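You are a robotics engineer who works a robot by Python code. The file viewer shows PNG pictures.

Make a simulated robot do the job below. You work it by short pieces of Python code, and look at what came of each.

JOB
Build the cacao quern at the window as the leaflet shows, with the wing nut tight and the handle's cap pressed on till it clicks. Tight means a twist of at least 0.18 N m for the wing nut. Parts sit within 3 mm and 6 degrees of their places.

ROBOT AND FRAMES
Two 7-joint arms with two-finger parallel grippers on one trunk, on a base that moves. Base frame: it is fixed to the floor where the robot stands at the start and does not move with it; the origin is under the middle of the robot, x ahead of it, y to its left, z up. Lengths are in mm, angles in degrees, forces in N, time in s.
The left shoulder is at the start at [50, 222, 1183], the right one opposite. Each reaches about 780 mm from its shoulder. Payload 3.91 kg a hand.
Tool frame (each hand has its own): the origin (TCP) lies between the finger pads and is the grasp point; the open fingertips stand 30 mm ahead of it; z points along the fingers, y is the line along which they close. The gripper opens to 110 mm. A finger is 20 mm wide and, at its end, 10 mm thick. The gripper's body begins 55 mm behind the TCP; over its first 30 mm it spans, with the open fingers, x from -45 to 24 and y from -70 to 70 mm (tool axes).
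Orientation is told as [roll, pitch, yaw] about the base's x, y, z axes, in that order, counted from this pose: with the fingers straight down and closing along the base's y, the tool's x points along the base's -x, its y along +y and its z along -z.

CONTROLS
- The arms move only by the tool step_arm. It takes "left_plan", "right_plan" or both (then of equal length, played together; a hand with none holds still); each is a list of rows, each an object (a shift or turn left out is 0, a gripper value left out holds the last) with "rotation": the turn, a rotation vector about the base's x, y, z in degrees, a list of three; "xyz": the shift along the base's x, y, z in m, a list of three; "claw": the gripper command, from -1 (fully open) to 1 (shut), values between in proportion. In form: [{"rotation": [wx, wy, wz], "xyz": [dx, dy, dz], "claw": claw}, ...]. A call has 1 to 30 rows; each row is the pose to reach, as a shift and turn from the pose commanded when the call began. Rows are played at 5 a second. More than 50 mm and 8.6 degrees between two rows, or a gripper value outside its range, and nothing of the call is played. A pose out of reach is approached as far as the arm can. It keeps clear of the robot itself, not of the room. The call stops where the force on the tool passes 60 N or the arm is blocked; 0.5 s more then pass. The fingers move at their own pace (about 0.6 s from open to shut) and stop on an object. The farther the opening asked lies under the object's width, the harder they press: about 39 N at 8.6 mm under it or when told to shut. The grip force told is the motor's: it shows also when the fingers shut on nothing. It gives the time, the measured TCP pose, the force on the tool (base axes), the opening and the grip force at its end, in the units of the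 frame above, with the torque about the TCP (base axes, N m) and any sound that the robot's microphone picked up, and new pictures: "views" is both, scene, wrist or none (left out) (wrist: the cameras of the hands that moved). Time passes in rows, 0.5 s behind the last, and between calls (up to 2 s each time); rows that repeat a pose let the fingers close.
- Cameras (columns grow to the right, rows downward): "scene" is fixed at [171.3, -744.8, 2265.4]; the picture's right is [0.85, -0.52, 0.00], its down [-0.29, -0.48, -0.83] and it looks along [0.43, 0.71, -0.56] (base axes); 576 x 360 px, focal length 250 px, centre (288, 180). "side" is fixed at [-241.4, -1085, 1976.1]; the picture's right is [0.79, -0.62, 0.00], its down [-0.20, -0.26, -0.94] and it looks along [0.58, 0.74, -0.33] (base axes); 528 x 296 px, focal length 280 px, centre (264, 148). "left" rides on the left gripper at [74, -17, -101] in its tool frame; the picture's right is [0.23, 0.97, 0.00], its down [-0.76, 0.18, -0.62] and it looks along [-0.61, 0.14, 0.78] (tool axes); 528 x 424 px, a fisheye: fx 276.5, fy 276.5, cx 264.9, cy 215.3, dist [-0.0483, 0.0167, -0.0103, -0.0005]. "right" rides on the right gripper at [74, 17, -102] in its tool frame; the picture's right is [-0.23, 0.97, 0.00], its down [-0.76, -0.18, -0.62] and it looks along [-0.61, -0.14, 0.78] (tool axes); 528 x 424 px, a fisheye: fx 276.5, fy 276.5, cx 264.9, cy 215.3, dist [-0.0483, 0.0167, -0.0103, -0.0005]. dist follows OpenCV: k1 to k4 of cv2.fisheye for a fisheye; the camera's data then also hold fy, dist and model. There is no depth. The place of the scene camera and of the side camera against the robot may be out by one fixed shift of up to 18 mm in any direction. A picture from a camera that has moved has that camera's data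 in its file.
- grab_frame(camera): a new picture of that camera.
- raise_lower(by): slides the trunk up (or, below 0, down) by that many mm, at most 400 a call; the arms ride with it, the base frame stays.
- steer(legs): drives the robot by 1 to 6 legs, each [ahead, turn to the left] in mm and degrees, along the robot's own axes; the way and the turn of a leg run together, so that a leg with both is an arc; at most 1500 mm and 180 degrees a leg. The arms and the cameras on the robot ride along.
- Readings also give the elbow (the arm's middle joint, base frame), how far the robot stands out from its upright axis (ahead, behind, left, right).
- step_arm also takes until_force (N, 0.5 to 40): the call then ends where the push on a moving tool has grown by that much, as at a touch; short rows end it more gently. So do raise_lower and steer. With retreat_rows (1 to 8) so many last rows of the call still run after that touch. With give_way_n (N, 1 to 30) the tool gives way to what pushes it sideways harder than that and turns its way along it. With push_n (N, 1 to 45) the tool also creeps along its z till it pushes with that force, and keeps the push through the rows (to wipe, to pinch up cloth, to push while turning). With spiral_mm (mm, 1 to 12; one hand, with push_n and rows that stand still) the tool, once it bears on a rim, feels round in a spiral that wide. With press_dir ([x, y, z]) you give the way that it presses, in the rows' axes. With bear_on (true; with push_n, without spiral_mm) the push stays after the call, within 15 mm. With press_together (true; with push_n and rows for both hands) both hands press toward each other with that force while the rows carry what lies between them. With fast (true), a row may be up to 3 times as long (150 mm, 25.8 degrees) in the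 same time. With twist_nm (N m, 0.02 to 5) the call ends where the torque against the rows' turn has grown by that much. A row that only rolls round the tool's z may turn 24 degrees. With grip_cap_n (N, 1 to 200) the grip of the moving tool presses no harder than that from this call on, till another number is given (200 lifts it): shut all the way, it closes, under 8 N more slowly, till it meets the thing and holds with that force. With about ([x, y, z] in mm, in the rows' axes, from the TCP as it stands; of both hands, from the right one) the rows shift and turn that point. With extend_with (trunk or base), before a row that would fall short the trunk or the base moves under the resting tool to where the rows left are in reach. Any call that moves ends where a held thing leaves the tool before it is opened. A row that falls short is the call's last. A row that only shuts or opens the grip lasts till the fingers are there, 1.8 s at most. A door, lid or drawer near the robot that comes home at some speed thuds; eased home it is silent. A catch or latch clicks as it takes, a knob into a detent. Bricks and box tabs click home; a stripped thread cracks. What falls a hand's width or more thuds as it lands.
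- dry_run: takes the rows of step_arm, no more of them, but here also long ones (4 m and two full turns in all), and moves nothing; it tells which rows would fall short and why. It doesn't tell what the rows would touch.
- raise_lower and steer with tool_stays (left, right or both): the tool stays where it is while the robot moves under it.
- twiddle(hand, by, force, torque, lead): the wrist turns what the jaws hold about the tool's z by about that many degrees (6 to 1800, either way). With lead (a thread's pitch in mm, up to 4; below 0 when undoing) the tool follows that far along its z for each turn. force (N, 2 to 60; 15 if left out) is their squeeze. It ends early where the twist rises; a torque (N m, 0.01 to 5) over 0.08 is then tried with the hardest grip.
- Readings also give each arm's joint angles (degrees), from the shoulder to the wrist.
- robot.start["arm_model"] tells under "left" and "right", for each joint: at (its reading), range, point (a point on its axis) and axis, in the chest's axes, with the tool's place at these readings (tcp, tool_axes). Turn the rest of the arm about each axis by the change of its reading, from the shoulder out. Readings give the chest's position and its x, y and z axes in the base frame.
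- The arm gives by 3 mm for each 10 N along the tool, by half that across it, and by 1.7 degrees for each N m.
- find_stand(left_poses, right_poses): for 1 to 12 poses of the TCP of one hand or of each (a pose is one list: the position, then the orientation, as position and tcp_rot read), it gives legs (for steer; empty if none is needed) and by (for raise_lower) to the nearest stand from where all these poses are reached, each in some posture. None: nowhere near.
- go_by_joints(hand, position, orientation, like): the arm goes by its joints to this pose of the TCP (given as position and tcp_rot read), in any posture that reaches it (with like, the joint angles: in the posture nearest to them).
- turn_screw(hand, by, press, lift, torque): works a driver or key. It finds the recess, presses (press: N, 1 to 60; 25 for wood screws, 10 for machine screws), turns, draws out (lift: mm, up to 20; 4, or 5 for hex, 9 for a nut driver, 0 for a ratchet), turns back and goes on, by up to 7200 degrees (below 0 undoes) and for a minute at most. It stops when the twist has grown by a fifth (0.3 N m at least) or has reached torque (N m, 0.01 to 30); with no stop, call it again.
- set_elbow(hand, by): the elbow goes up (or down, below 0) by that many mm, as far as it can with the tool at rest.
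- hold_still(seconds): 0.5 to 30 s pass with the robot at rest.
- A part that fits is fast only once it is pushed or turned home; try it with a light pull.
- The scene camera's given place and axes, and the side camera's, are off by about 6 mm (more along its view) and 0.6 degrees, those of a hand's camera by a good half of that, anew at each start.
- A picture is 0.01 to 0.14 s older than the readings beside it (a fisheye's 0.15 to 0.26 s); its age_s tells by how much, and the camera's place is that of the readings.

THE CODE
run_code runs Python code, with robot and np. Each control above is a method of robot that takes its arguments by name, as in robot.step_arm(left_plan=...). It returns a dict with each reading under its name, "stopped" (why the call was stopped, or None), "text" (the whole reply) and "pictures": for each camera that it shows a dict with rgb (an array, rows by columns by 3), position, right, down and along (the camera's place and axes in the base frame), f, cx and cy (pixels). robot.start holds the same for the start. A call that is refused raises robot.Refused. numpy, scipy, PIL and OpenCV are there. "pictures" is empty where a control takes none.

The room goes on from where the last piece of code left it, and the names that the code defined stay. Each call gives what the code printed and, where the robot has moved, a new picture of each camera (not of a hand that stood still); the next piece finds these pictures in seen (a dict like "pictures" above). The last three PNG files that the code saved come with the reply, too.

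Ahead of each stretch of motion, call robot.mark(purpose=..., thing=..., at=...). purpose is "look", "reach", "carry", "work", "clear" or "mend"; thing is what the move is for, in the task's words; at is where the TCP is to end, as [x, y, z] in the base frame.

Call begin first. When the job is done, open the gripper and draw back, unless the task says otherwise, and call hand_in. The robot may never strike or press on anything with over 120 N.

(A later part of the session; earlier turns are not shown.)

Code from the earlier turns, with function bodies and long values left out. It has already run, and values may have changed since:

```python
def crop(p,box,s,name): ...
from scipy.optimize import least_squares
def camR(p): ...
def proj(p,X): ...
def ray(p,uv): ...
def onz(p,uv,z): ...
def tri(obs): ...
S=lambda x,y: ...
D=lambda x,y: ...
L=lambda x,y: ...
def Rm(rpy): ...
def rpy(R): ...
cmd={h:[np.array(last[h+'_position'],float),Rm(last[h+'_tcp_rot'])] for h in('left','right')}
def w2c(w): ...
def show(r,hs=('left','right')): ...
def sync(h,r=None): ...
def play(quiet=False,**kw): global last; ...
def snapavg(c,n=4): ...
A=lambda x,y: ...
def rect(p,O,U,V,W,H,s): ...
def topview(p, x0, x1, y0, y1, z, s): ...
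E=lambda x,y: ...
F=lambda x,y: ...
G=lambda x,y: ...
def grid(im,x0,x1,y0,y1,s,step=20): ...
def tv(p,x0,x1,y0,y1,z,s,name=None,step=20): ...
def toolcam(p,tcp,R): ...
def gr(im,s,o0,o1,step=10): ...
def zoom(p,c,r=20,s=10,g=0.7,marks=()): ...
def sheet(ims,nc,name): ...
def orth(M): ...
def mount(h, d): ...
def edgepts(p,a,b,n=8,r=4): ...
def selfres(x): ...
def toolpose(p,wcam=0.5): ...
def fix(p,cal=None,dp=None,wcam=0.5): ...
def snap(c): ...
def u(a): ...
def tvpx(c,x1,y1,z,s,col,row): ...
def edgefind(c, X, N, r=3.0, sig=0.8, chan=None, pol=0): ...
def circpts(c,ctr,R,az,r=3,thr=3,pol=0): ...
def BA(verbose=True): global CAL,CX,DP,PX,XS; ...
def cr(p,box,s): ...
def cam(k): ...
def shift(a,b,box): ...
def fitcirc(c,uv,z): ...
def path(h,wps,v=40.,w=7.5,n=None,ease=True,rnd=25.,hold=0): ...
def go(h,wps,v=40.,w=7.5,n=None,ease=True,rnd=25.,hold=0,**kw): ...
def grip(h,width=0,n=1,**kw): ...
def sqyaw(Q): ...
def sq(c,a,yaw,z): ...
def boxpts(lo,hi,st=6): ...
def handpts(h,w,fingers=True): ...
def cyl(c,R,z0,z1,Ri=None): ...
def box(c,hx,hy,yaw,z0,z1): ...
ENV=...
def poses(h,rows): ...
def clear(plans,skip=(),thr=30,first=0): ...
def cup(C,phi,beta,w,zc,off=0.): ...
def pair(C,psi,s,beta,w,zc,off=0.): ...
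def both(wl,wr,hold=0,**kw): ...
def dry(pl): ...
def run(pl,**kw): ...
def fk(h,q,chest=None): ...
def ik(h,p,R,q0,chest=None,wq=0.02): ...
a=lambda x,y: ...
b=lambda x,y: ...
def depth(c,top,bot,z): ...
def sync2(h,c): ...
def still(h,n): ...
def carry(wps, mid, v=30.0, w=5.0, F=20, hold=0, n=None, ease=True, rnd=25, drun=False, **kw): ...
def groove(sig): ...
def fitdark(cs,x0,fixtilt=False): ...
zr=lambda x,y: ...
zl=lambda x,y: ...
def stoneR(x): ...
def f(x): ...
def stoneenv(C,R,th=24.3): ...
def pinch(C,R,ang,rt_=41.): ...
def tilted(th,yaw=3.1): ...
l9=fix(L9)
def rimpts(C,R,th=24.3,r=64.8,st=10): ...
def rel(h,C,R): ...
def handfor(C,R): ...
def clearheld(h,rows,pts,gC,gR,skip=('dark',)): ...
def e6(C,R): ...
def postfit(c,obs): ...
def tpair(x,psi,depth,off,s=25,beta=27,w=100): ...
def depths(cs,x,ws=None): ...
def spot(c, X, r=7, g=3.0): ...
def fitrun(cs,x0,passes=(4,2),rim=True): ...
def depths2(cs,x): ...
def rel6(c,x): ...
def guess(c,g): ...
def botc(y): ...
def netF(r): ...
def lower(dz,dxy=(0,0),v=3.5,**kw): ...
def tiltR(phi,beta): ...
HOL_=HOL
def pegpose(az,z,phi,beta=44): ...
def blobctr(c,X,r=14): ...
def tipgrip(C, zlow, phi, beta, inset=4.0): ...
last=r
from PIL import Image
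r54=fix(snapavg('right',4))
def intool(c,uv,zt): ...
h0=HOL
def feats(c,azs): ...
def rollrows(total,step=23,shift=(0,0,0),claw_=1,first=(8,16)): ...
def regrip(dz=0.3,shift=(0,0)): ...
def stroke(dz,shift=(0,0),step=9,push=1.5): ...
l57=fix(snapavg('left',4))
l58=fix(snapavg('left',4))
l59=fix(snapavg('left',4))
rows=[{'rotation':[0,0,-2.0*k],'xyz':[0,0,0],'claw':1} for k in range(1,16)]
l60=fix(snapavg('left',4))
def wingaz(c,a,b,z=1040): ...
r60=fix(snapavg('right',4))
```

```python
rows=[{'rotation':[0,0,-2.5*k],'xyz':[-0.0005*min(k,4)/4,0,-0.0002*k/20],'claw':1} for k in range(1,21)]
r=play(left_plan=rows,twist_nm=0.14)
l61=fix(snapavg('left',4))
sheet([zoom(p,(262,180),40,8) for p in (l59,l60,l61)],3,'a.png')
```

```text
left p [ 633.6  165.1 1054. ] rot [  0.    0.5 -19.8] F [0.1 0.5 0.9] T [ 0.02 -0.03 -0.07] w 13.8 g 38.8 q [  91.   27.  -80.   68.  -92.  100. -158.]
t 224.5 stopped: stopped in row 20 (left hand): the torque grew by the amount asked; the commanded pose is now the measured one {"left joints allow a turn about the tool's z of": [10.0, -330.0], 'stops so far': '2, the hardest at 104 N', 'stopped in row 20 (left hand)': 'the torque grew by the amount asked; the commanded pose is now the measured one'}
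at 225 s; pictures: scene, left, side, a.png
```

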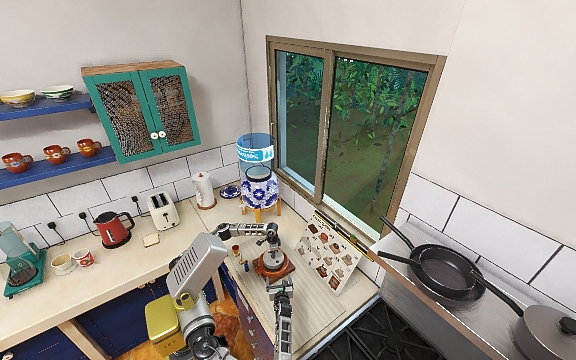

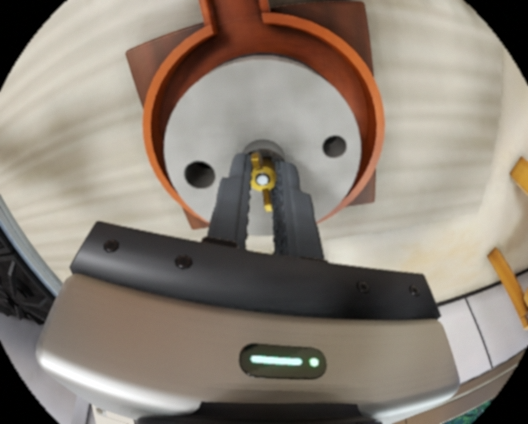

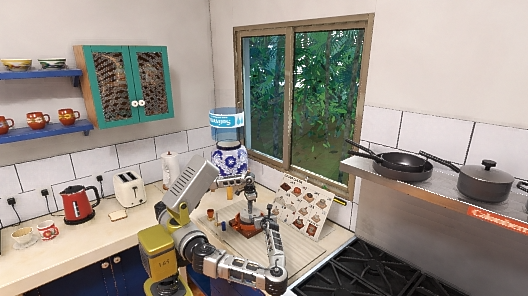

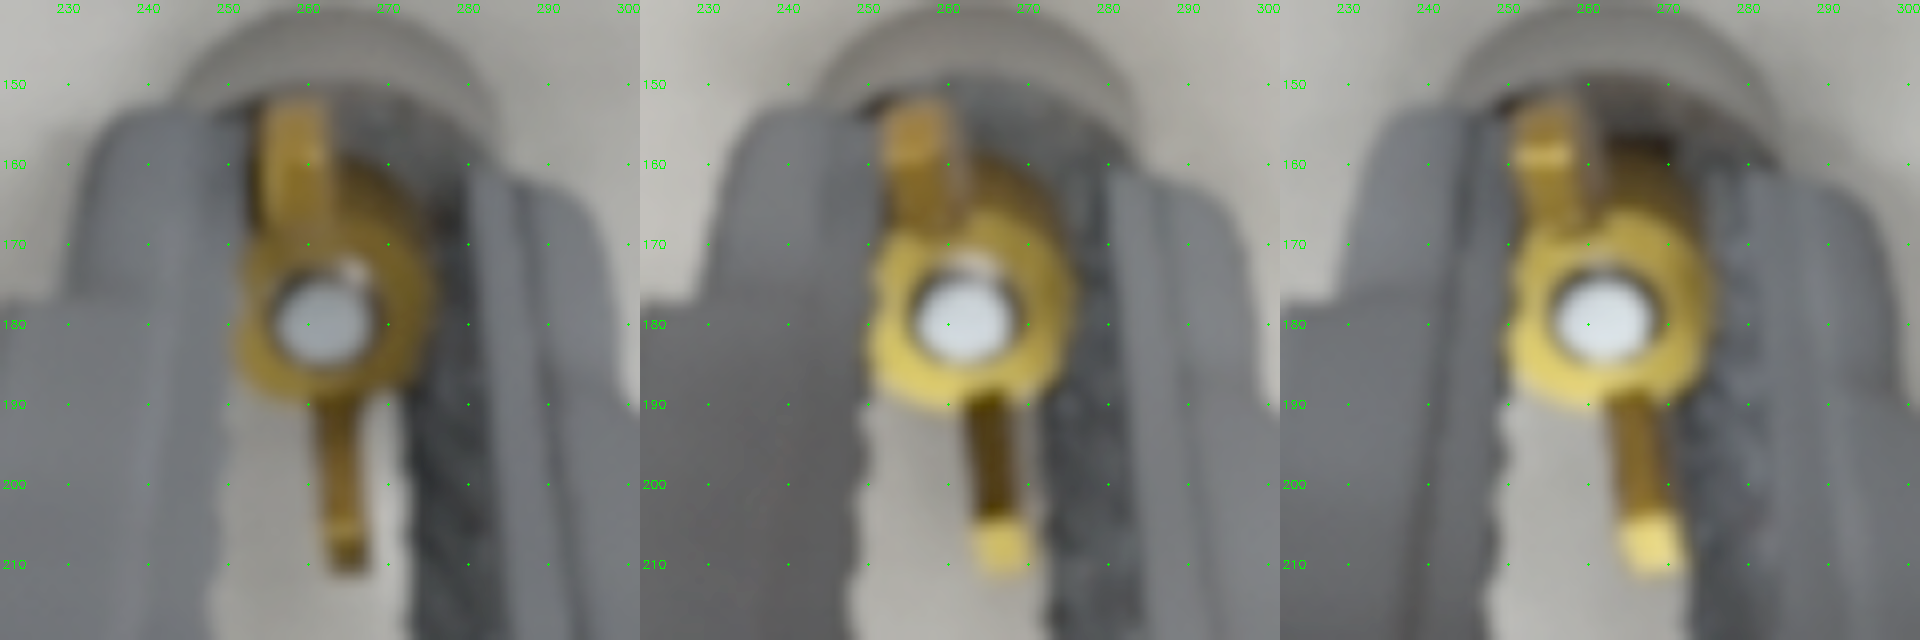

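```python
rows=[{'rotation':[0,0,-1.0*k],'xyz':[0,0,0],'claw':1} for k in range(1,6)]
r=play(left_plan=rows,twist_nm=0.5)
l62=fix(snapavg('left',4))
print(wingaz(l61,(268,208),(255,156)))
sheet([zoom(p,(262,180),40,8) for p in (l61,l62)],2,'a.png')
```

```text
left p [ 633.8  165.  1054. ] rot [  0.    0.6 -24.1] F [-0.8 -0.3 -0.3] T [0.03 0.   0.37] w 13.9 g 39.2 q [  91.   26.  -81.   68.  -92.  100. -162.]
t 226.6 stopped: None {"left joints allow a turn about the tool's z of": [0.0, -330.0], 'stops so far': '2, the hardest at 104 N'}
4.941607073156577
at 227 s; pictures: scene, left, side, a.png
```

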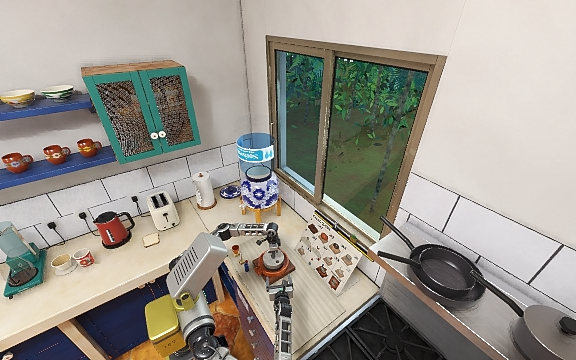

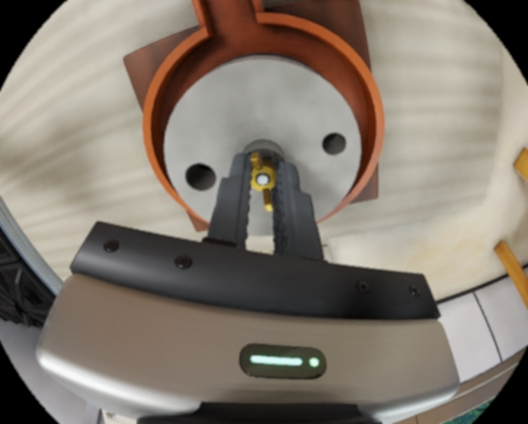

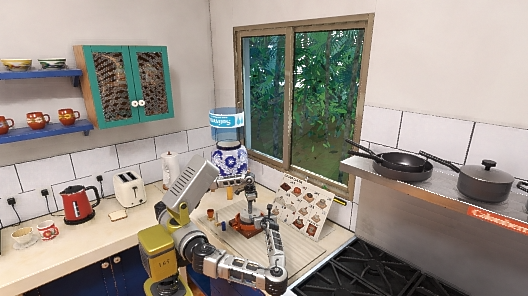

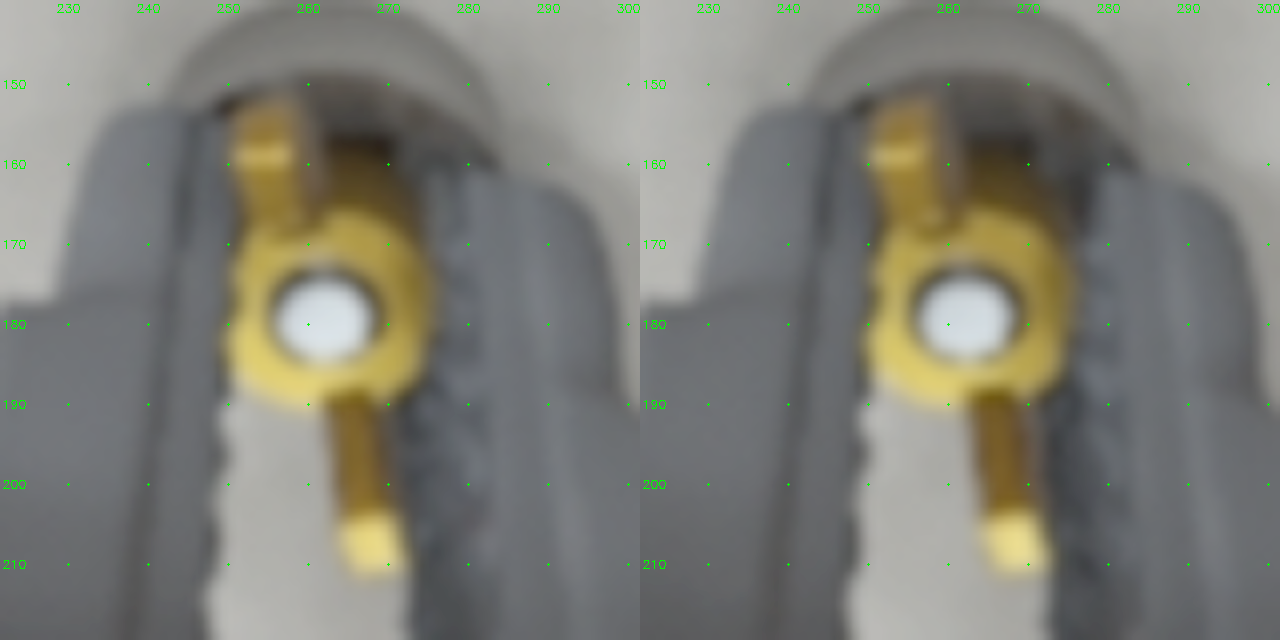

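```python
ims=[]
for c in (l60,l59,r60,l9):
    uv=proj(c,(478,335,945))[0]; ims.append(zoom(c,uv,55,8))
sheet(ims,2,'a.png')
```

```text
at 227 s; pictures: a.png
```

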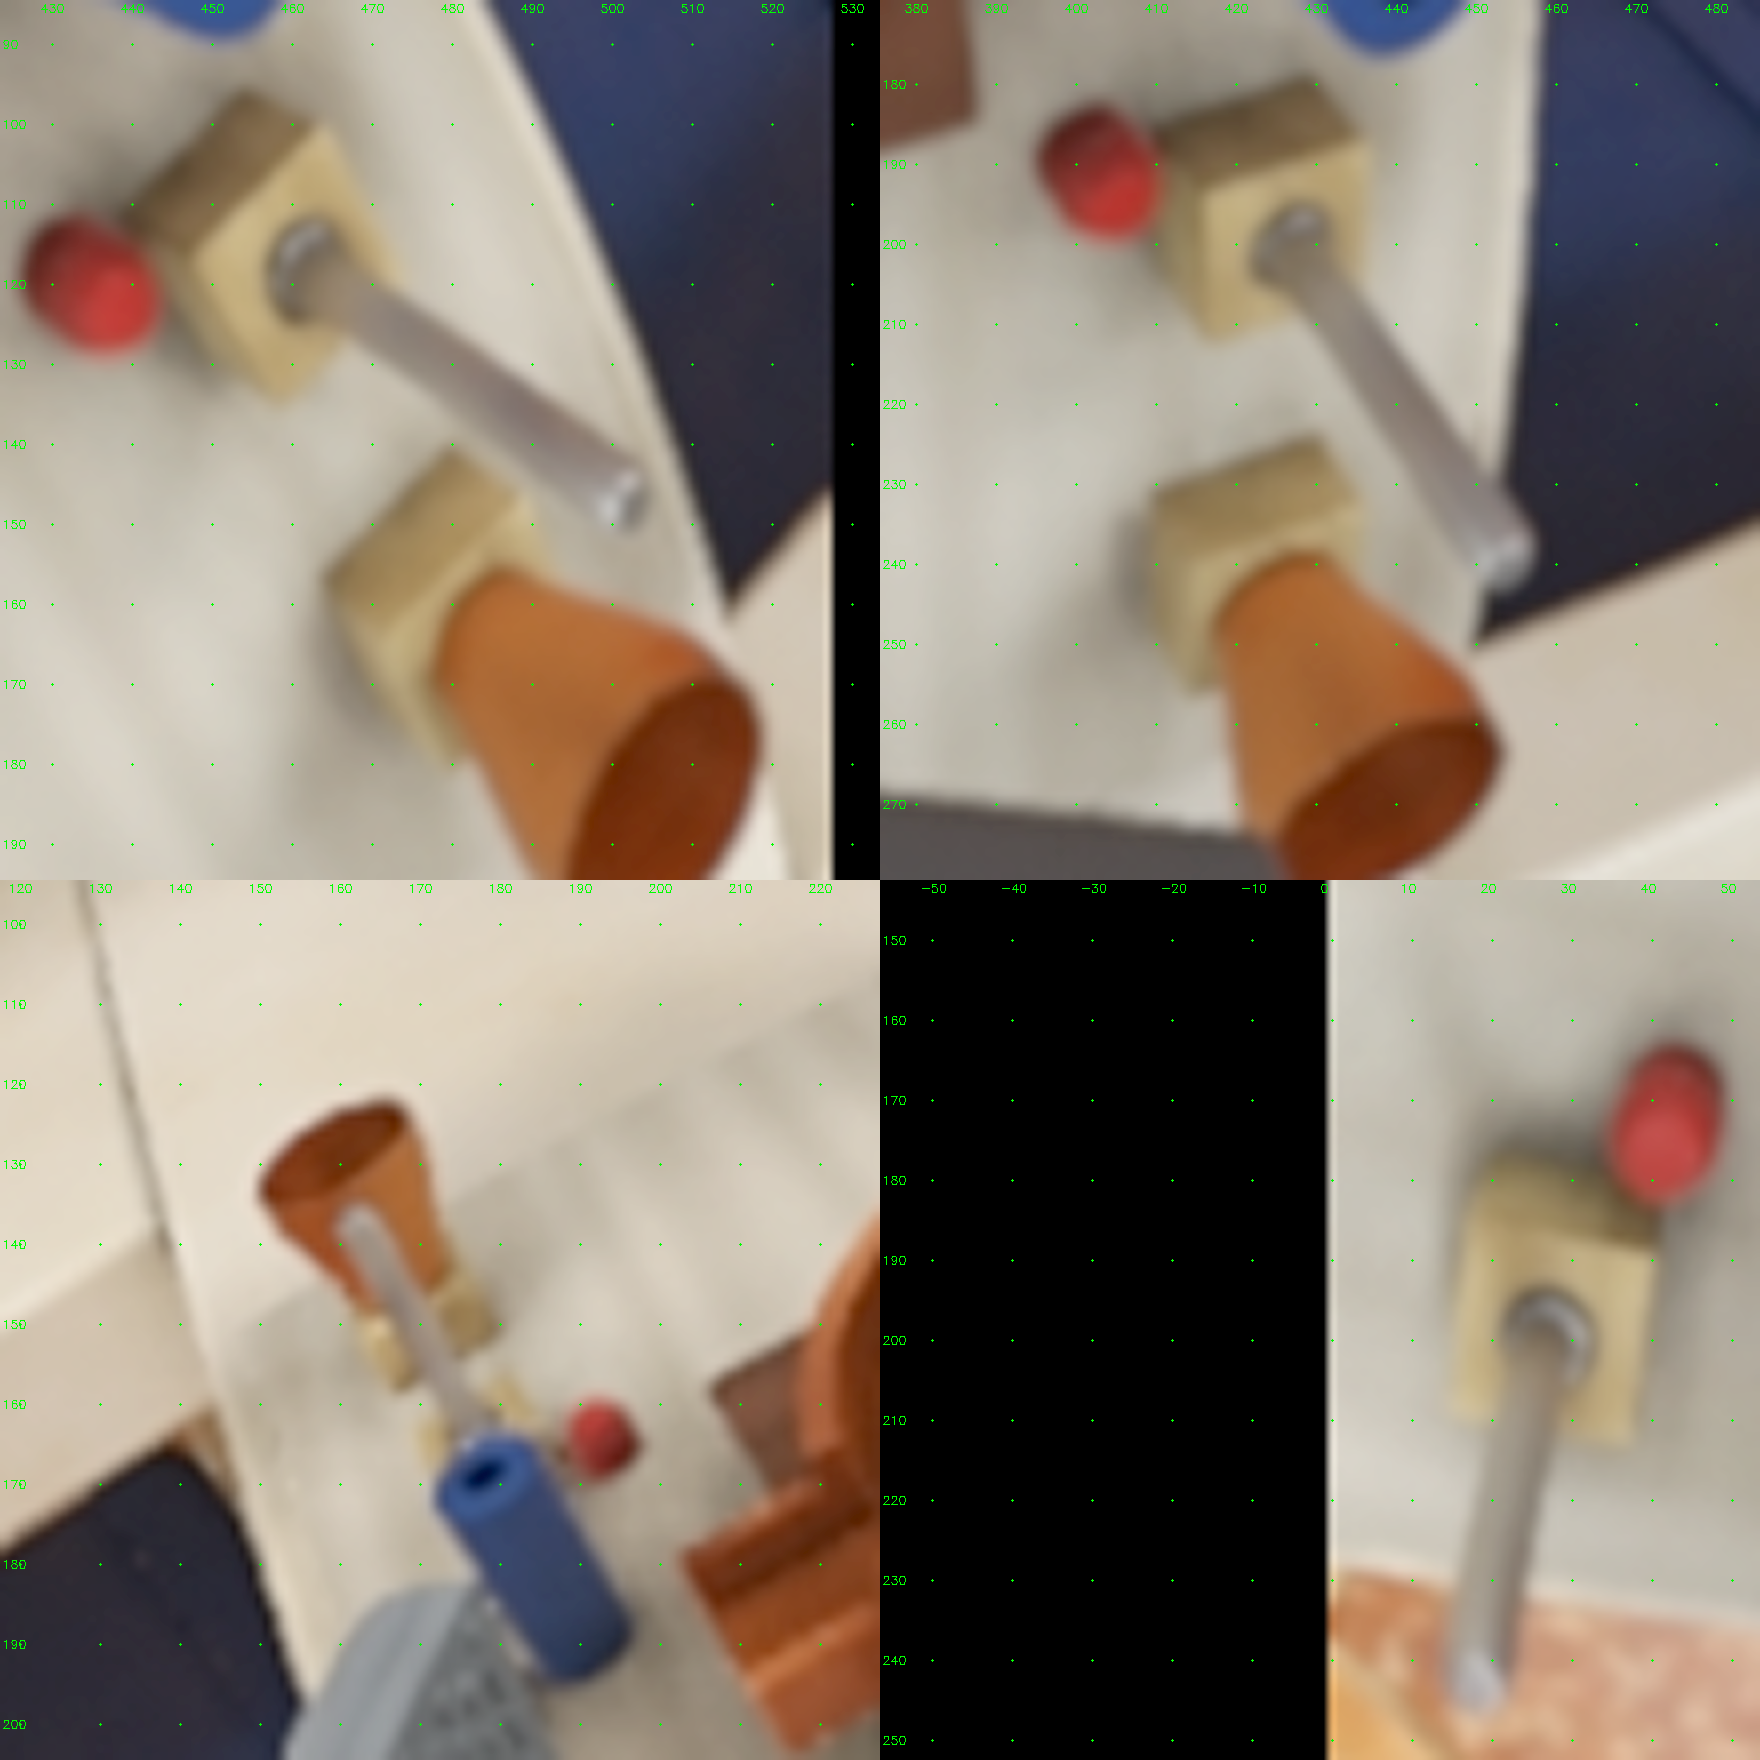

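```python
def fitring(cs,x0,passes=(4,2),pol=1,azs=range(0,360,12),mask=None,fixR=False):
    x=np.array(x0,float)
    for rs in passes:
        obs=[]
        for c in cs:
            N=np.array([u(a) for a in azs]); X=x[:3]+x[3]*N
            uv=proj(c,X); m=np.ones(len(X),bool) if mask is None else mask(c,uv)
            pts,st=edgefind(c,X[m],N[m],rs,pol=pol); obs.append((c,pts[st>4]))
        def f(x):
            return np.concatenate([np.hypot(*(onz(c,p,x[2])[:,:2]-x[:2]).T)-x[3] for c,p in obs]+[[(x[3]-x0[3])*(10 if fixR else 0.01)],[(x[2]-x0[2])*(10 if len(cs)==1 and not fixR else 0.01)]])
        s=least_squares(f,x,loss='cauchy',f_scale=0.4); x=s.x
    return x.round(2),round(float(np.median(np.abs(s.fun))),2),[len(p) for c,p in obs]
print(tri([(l60,(506.3,185.5)),(l59,(439,270.5)),(r60,(159.3,128.3))]))
x,e,n=fitring([l60,l59,r60],(473,381,973,22)); print(x,e,n)
print('stem top',tri([(l60,(484,163)),(l59,(425.5,245))]))
print('pin top',tri([(l60,(501,147.3)),(l59,(453,239)),(r60,(162,136.5)),(l9,(18,243))]))
print('pin foot',tri([(l60,(461.7,118)),(l59,(427,200)),(l9,(27,199.5))]))
print('cap top',tri([(l60,(437.8,122.8)),(l59,(404.8,194)),(r60,(191.5,162.3)),(l9,(41.3,177))]))
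ims=[zoom(c,proj(c,x[:3]-np.array([0,0,10]))[0],30,12,marks=proj(c,x[:3]+x[3]*np.array([u(a) for a in range(0,360,20)]))) for c in (l60,l59,r60)]
sheet(ims,3,'a.png')
```

```text
(array([469.94, 402.42, 969.37]), [array([ 2.1, -0.4]), array([-0.6,  0.4]), array([1. , 0.4])])
[468.82 388.9  972.02  23.4 ] 0.72 [7, 8, 14]
stem top (array([484.5 , 366.79, 946.53]), [array([0.1, 0.4]), array([ 0.1, -0.4])])
pin top (array([ 479.24,  302.51, 1002.02]), [array([ 2.1, -3.2]), array([ 2. , -0.8]), array([ 1.9, -1.3]), array([-1.4, -2.6])])
pin foot (array([482.55, 300.05, 939.18]), [array([ 0.7, -0.5]), array([0.6, 0.5]), array([ 0.6, -1.7])])
cap top (array([505.04, 290.7 , 926.98]), [array([ 1.3, -3.2]), array([ 2.1, -1.1]), array([ 1.6, -1.6]), array([-0.9, -2.6])])
at 227 s; pictures: none, as the robot has not moved
```

```python
sync('left',last)
p0=cmd['left'][0].copy()
ENV['nut']=cyl((633.8,165.3),18,1021,1042)
robot.mark(purpose='clear',thing='wing nut',at=[633.8,165,1090])
r=grip('left',40,1)
wps=[((p0[0],p0[1],1092),(0,0,-20),40),((560,290,1105),(0,0,45),64),((473,383,1070),(0,0,92),64),((473,383,1035),(0,0,95),64)]
rows=path('left',wps,v=40,w=8,hold=2)
clear({'left':rows}); dry({'left':rows})
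```

```text
left p [ 633.8  164.8 1054. ] rot [  0.1   0.6 -24.5] F [-0.2  0.2 -0.5] T [0.03 0.01 0.02] w 40.2 g 0.1 q [  91.   26.  -81.   68.  -92.  100. -163.]
t 227.1 stopped: None {'left_mean force': [-0.08, 0.06, 0.18], 'right_mean force': [-0.01, -0.24, -0.04], "left joints allow a turn about the tool's z of": [0.0, -330.0], 'stops so far': '2, the hardest at 104 N'}
rows 22 clear {'l:spindle': (14.5, 0), 'l:light': (29.3, 0), 'l:nut': (1.8, 0), 'l:quern': (29.3, 0)}
every row is in reach
at 227 s; pictures: scene, left, side
```

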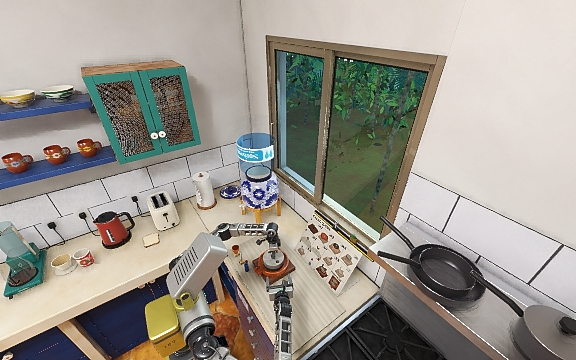

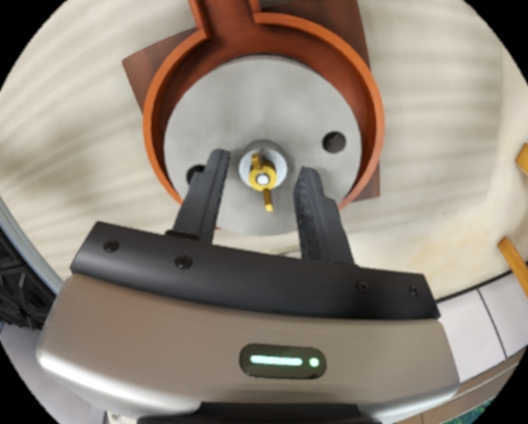

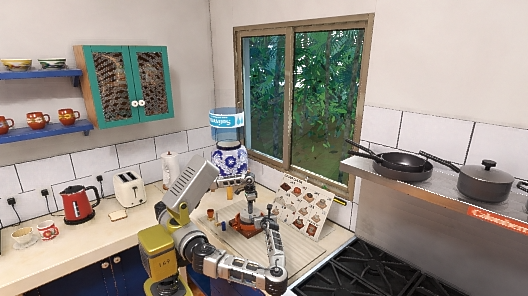

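```python
l63=fix(snapavg('left',4))
robot.mark(purpose='reach',thing='hopper',at=[473,383,988])
r=play(left_plan=rows)
l64=fix(snapavg('left',4)); r64=fix(snapavg('right',4))
print(l64['tcp'],rpy(l64['R']))
uv=proj(l64,(473,383,960))[0]
sheet([zoom(l64,uv,60,8),zoom(r64,(163,135),30,16)],2,'a.png')
```

```text
left p [ 473.5  382.3 1034.5] rot [-0.1 -0.2 94.3] F [-0.1  0.   1. ] T [-0.03 -0.03  0.02] w 63.9 g 0.1 q [ 87.  78. -80. 108. -88.  97. -55.]
t 231.6 stopped: None {'left_mean force': [0.41, -0.15, -0.51], 'right_mean force': [-0.05, 0.52, 0.49], "left joints allow a turn about the tool's z of": [110.0, -220.0], 'stops so far': '2, the hardest at 104 N'}
[ 473.42  382.76 1034.3 ] [-0.09 -0.22 94.36]
at 232 s; pictures: scene, left, side, a.png
```

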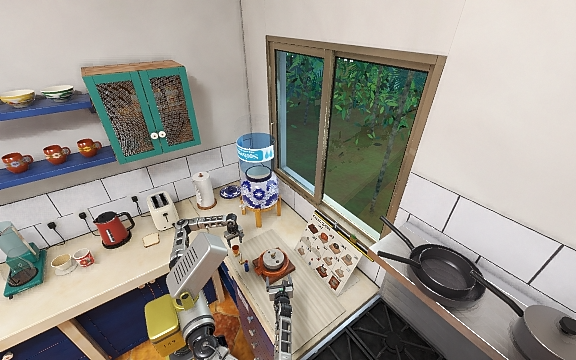

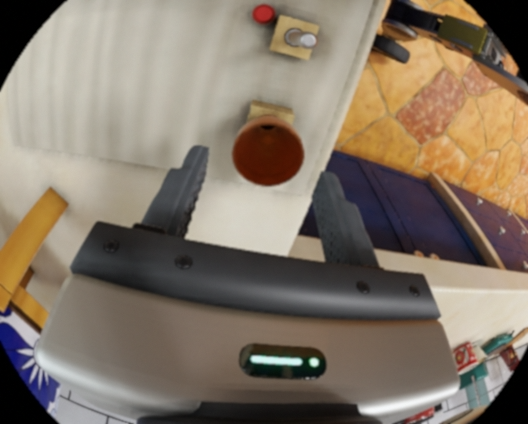

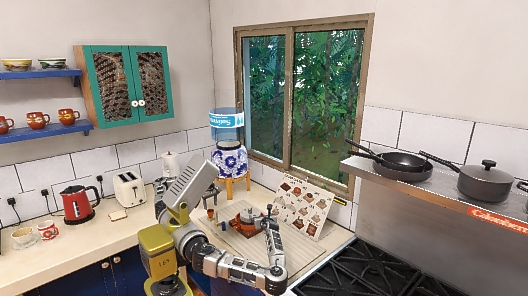

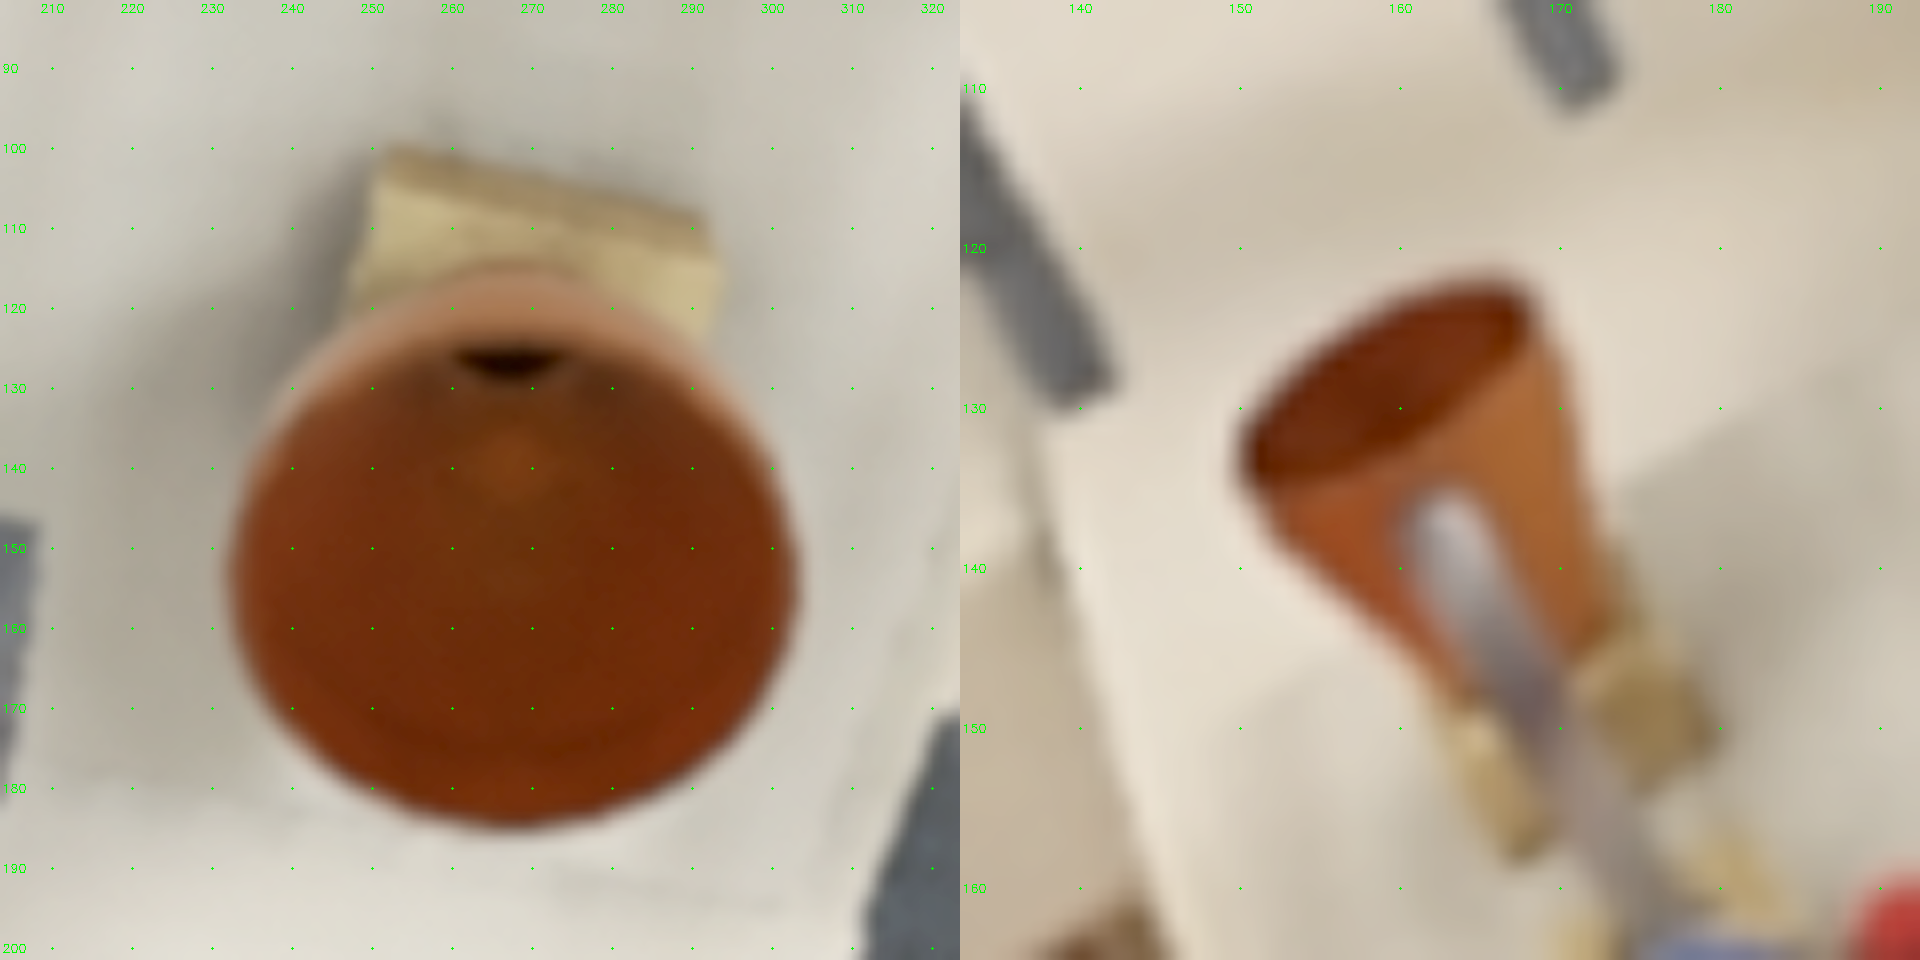

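```python
x,e,n=fitring([l64,r64],(471,386,973,23),passes=(5,3,1.5)); print(x,e,n)
for z in (970,973,976): print(fitring([l64],(x[0],x[1],z,x[3]),passes=(5,2)))
HOP=x
print('holder top corners',onz(l64,[(250.3,104),(293.8,114)],930).round(1),' bottom',onz(l64,[(252,99.5),(291.5,108)],910).round(1))
ims=[zoom(l64,(285,32),40,12),zoom(r64,(175,150),40,12)]
sheet(ims,2,'a.png')
```

```text
[469.78 383.76 978.97  23.29] 0.19 [29, 28]
(array([468.43, 388.  , 970.  ,  24.63]), 0.07, [30])
(array([468.89, 386.6 , 973.  ,  24.19]), 0.07, [30])
(array([469.37, 385.17, 976.  ,  23.77]), 0.08, [30])
holder top corners [[489.2 367.  930. ]
 [454.  364.5 930. ]]  bottom [[488.3 368.3 910. ]
 [453.9 365.3 910. ]]
at 232 s; pictures: a.png
```

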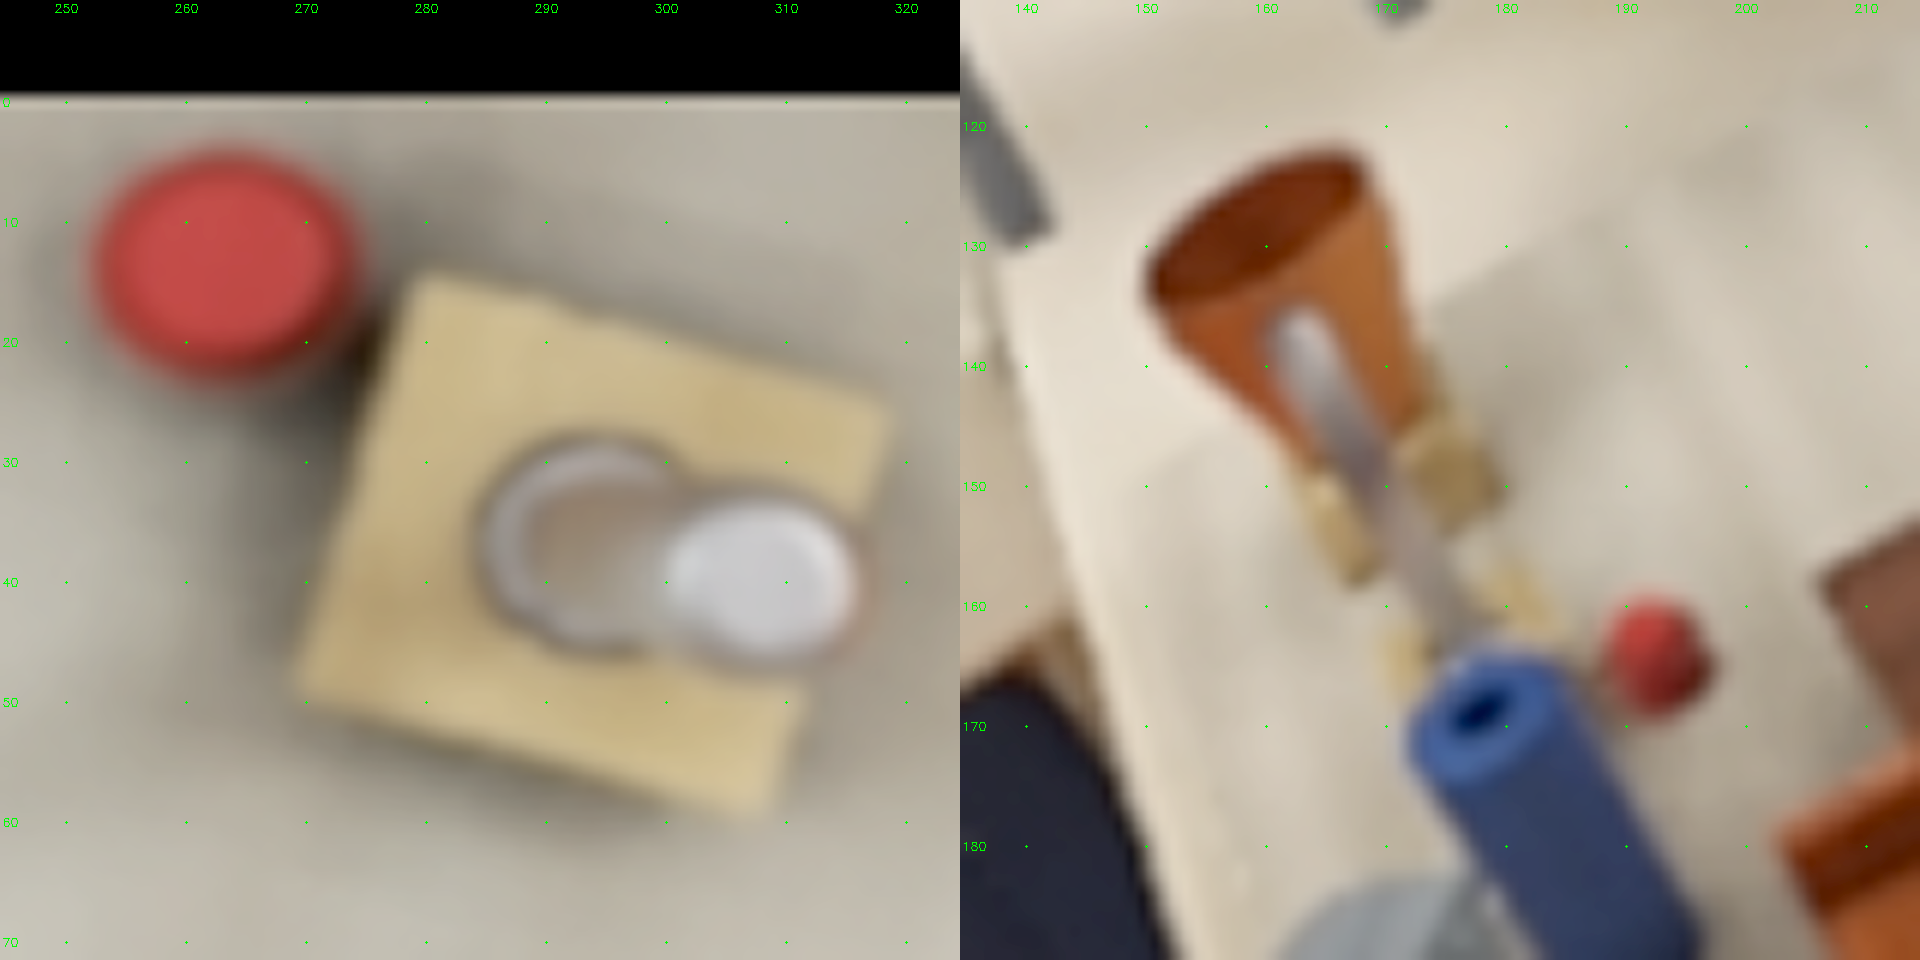

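```python
sync2('left',l64)
robot.mark(purpose='reach',thing='hopper',at=[469.8,383.8,988])
r=go('left',[((469.8,383.8,1015),(0,0,95),None),((469.8,383.8,988),(0,0,95),None)],v=6,w=3,ease=False,hold=1,until_force=4)
l65=fix(snapavg('left',4))
print(l65['tcp'],rpy(l65['R']))
x,e,n=fitring([l65],HOP,passes=(5,3,1.5),fixR=True,azs=list(range(30,160,8))+list(range(220,330,8))); print(x,e,n, 'in tool',l65['R'].T@(x[:3]-l65['tcp']))
x,e,n=fitring([l65],HOP,passes=(5,3,1.5),azs=list(range(30,160,8))+list(range(220,330,8))); print(x,e,n, 'in tool',l65['R'].T@(x[:3]-l65['tcp']))
sheet([zoom(l65,(262,180),75,6,marks=proj(l65,x[:3]+x[3]*np.array([u(a) for a in range(0,360,20)])))],1,'a.png')
```

```text
left p [468.8 384.7 990.3] rot [ 0.   0.  95.1] F [-0.4 -0.5  0. ] T [ 0.04  0.02 -0.03] w 63.9 g 0.0 q [ 82.  79. -83. 109. -92.  90. -55.]
t 233.9 stopped: None {"left joints allow a turn about the tool's z of": [110.0, -220.0], 'stops so far': '2, the hardest at 104 N'}
[468.78 385.39 990.27] [ 0.04 -0.04 95.04]
[468.76 383.33 981.05  23.29] 0.06 [31] in tool [2.06 0.2  9.22]
[468.35 384.64 978.97  23.71] 0.06 [31] in tool [ 0.72  0.49 11.3 ]
at 234 s; pictures: scene, left, side, a.png
```

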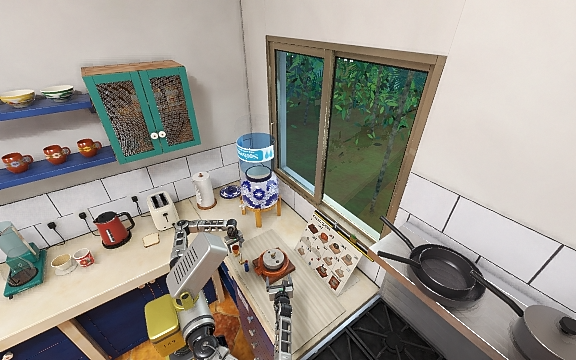

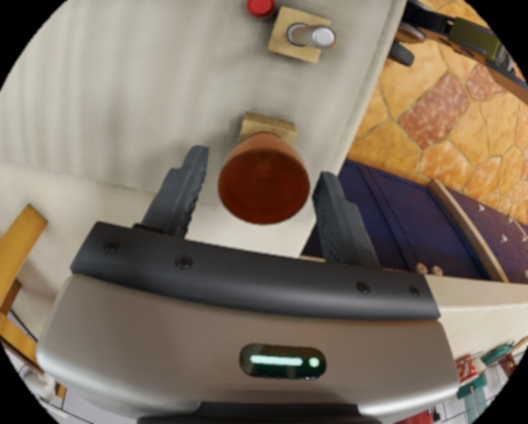

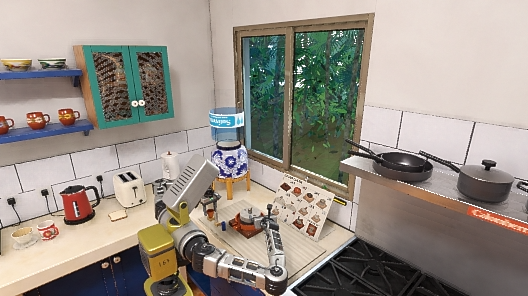

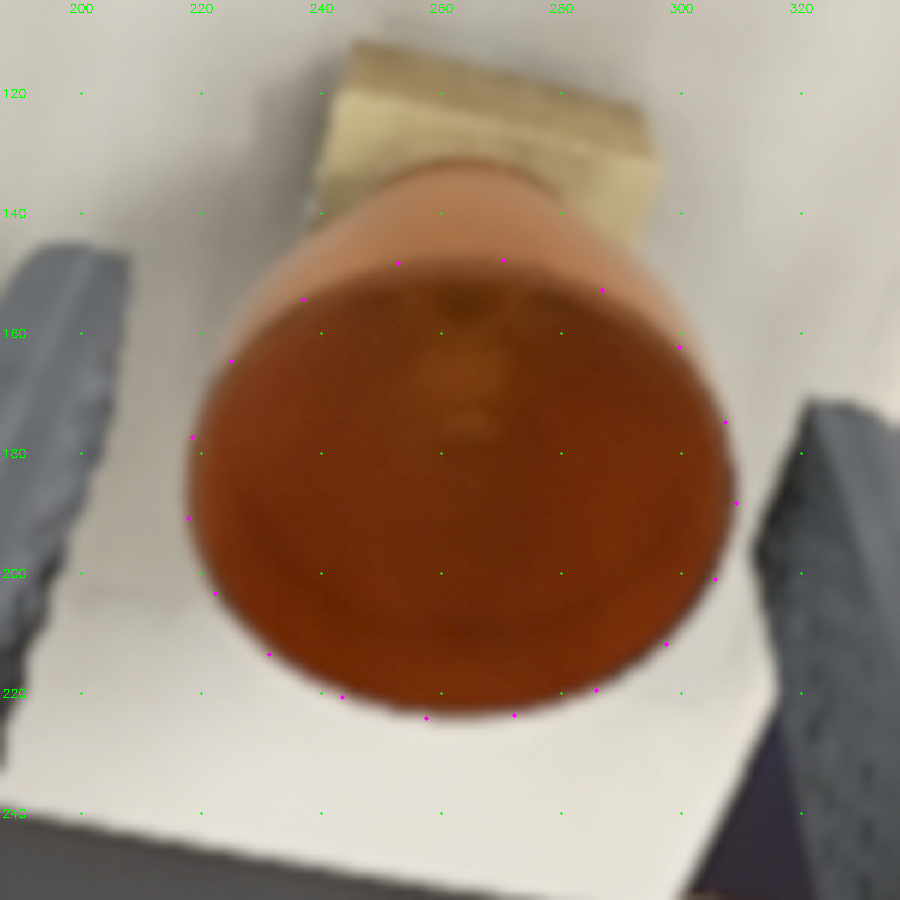

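```python
r=grip('left',0,1,grip_cap_n=18)
r=grip('left',0,1) if r['left_grasp_force']<12 else r
robot.mark(purpose='carry',thing='hopper',at=[637.5,122,1063])
p0=cmd['left'][0].copy()
r=go('left',[(p0+np.array([0,0,45]),None,None)],v=12,hold=1)
l66=fix(snapavg('left',4)); r66=fix(snapavg('right',4))
sheet([zoom(l66,(262,165),75,6),zoom(r66,(163,135),30,15)],2,'a.png')
```

```text
left p [469.1 383.1 988.1] rot [ 0.   0.  95.1] F [ 0.2  0.4 -0.3] T [0.01 0.01 0.02] w 47.0 g 19.1 q [ 82.  79. -83. 109. -92.  90. -55.]
t 235.4 stopped: None {'left_mean force': [-0.02, 0.2, -0.23], 'right_mean force': [0.01, 0.15, 0.1], "left joints allow a turn about the tool's z of": [110.0, -220.0], 'stops so far': '2, the hardest at 104 N'}
left p [ 470.6  383.6 1034.4] rot [ 0.   0.  95.1] F [-0.2 -0.1 -0.9] T [-0.02  0.01  0.02] w 47.0 g 19.5 q [ 86.  79. -79. 109. -88.  97. -55.]
t 236.9 stopped: None {"left joints allow a turn about the tool's z of": [110.0, -220.0], 'stops so far': '2, the hardest at 104 N'}
at 237 s; pictures: scene, left, side, a.png
```

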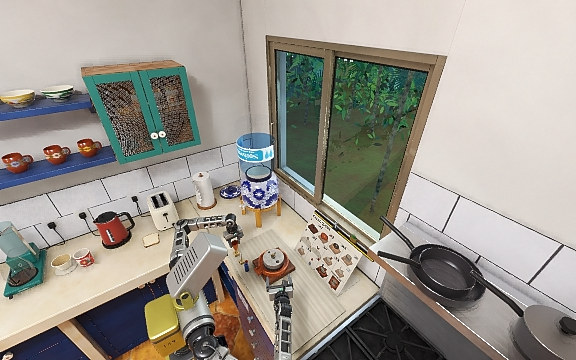

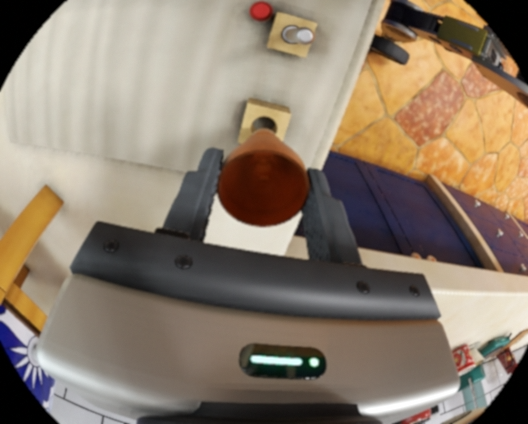

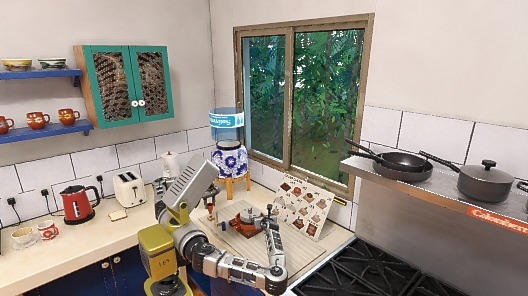

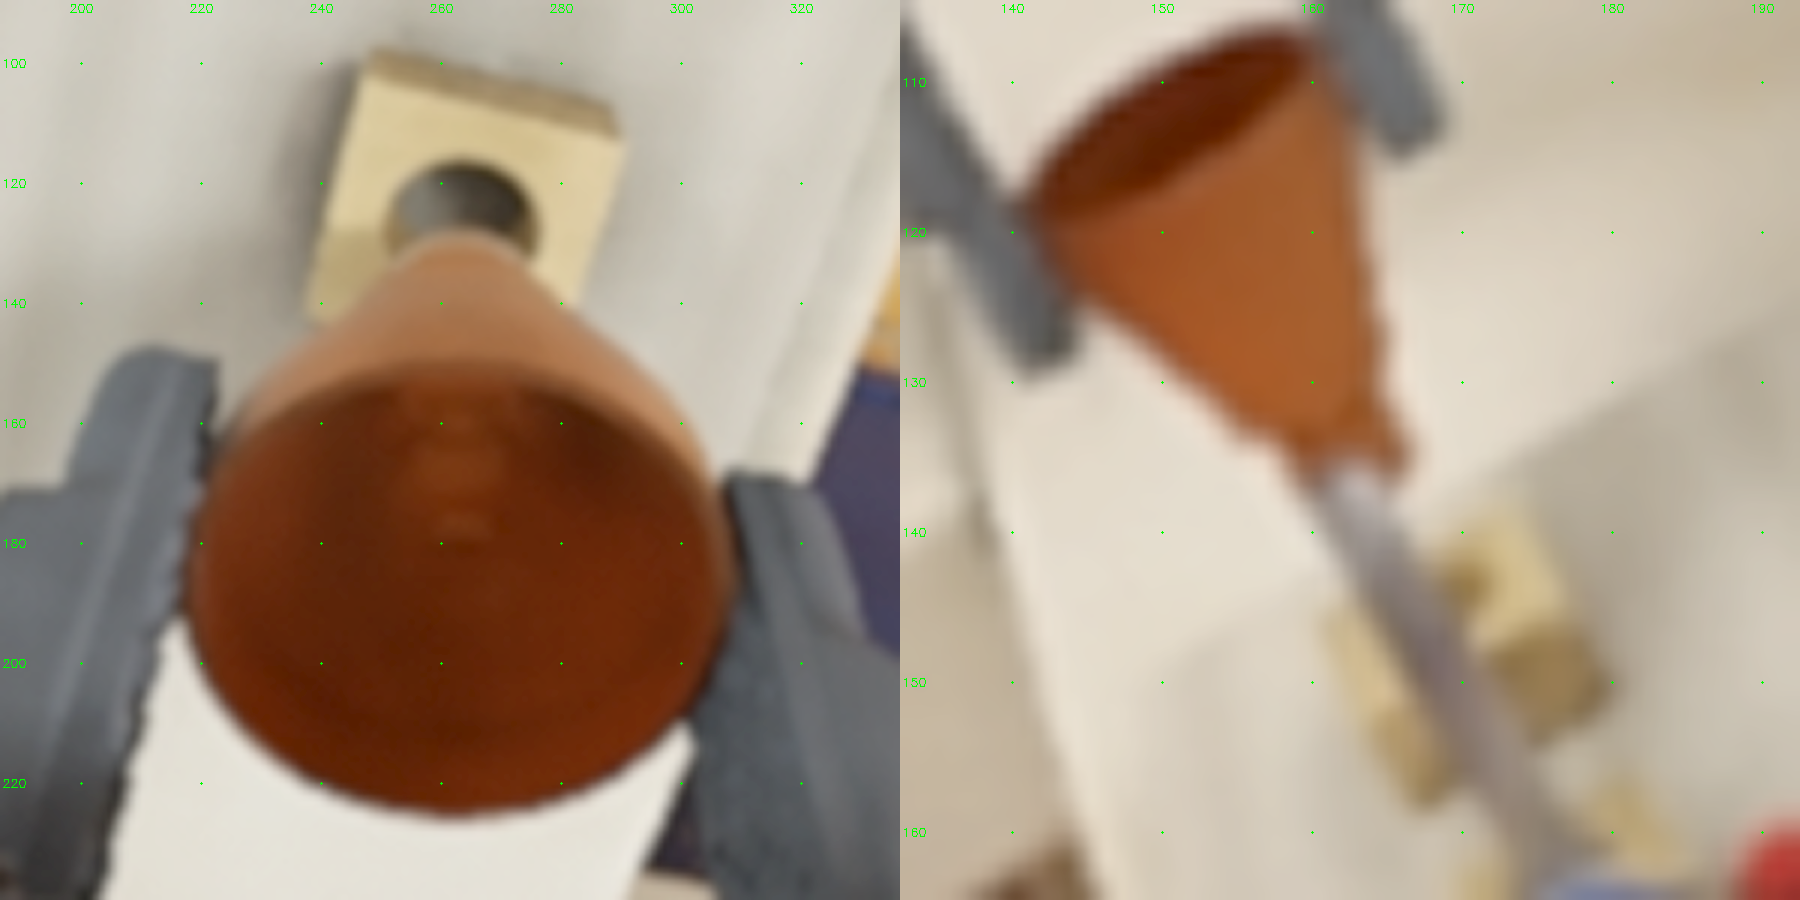

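```python
ENV.pop('hopper',None); ENV['hopblock']=cyl((470,384),25,910,931)
FH=np.array([637.6,121.7,1005.7])
wps=[((500,360,1110),None,None),((605,175,1142),None,None),((*FH[:2],1135),None,None),((*FH[:2],1102),None,None)]
rows=path('left',wps,v=35,w=7,hold=2)
clear({'left':rows}); dry({'left':rows})
P=[p for p,R,w in poses('left',rows)]
print([ (round(float(min(ENV[k](np.array([p+np.array([dx,dy,-73]) for dx,dy in ((10,0),(-10,0),(0,10),(0,-10))])).min() for p in P)),1),k) for k in ('nut','pin','quern')])
```

```text
rows 17 clear {}
every row is in reach
[(15.8, 'nut'), (52.7, 'pin'), (23.0, 'quern')]
at 237 s; pictures: scene, side
```

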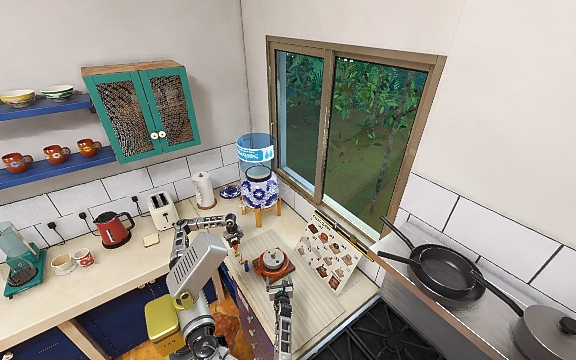

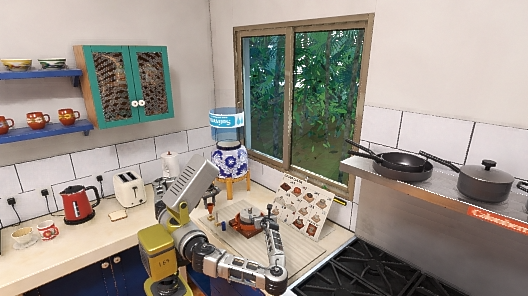

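```python
r=play(left_plan=rows)
l67=fix(snapavg('left',4)); r67=fix(snapavg('right',4))
print(l67['tcp'],rpy(l67['R']))
ax=[l67['tcp']+l67['R']@np.array([0,0,zz]) for zz in (10,58,72,l67['tcp'][2]-1005.7)]
sheet([zoom(l67,(262,150),45,10,marks=proj(l67,ax)),zoom(r67,(283,110),45,10,marks=proj(r67,ax))],2,'a.png')
```

```text
left p [ 638.   121.3 1103.5] rot [ 0.   0.  95.1] F [ 0.3 -1.1 -0.2] T [ 0.01 -0.02  0.01] w 47.0 g 19.2 q [100.  19. -86.  61. -85. 101. -42.]
t 240.5 stopped: None {'left_mean force': [0.17, 0.3, -0.69], 'right_mean force': [0.1, 0.32, 0.32], "left joints allow a turn about the tool's z of": [130.0, -210.0], 'stops so far': '2, the hardest at 104 N'}
[ 637.43  121.77 1103.65] [-0.   -0.04 95.1 ]
at 240 s; pictures: scene, left, side, a.png
```

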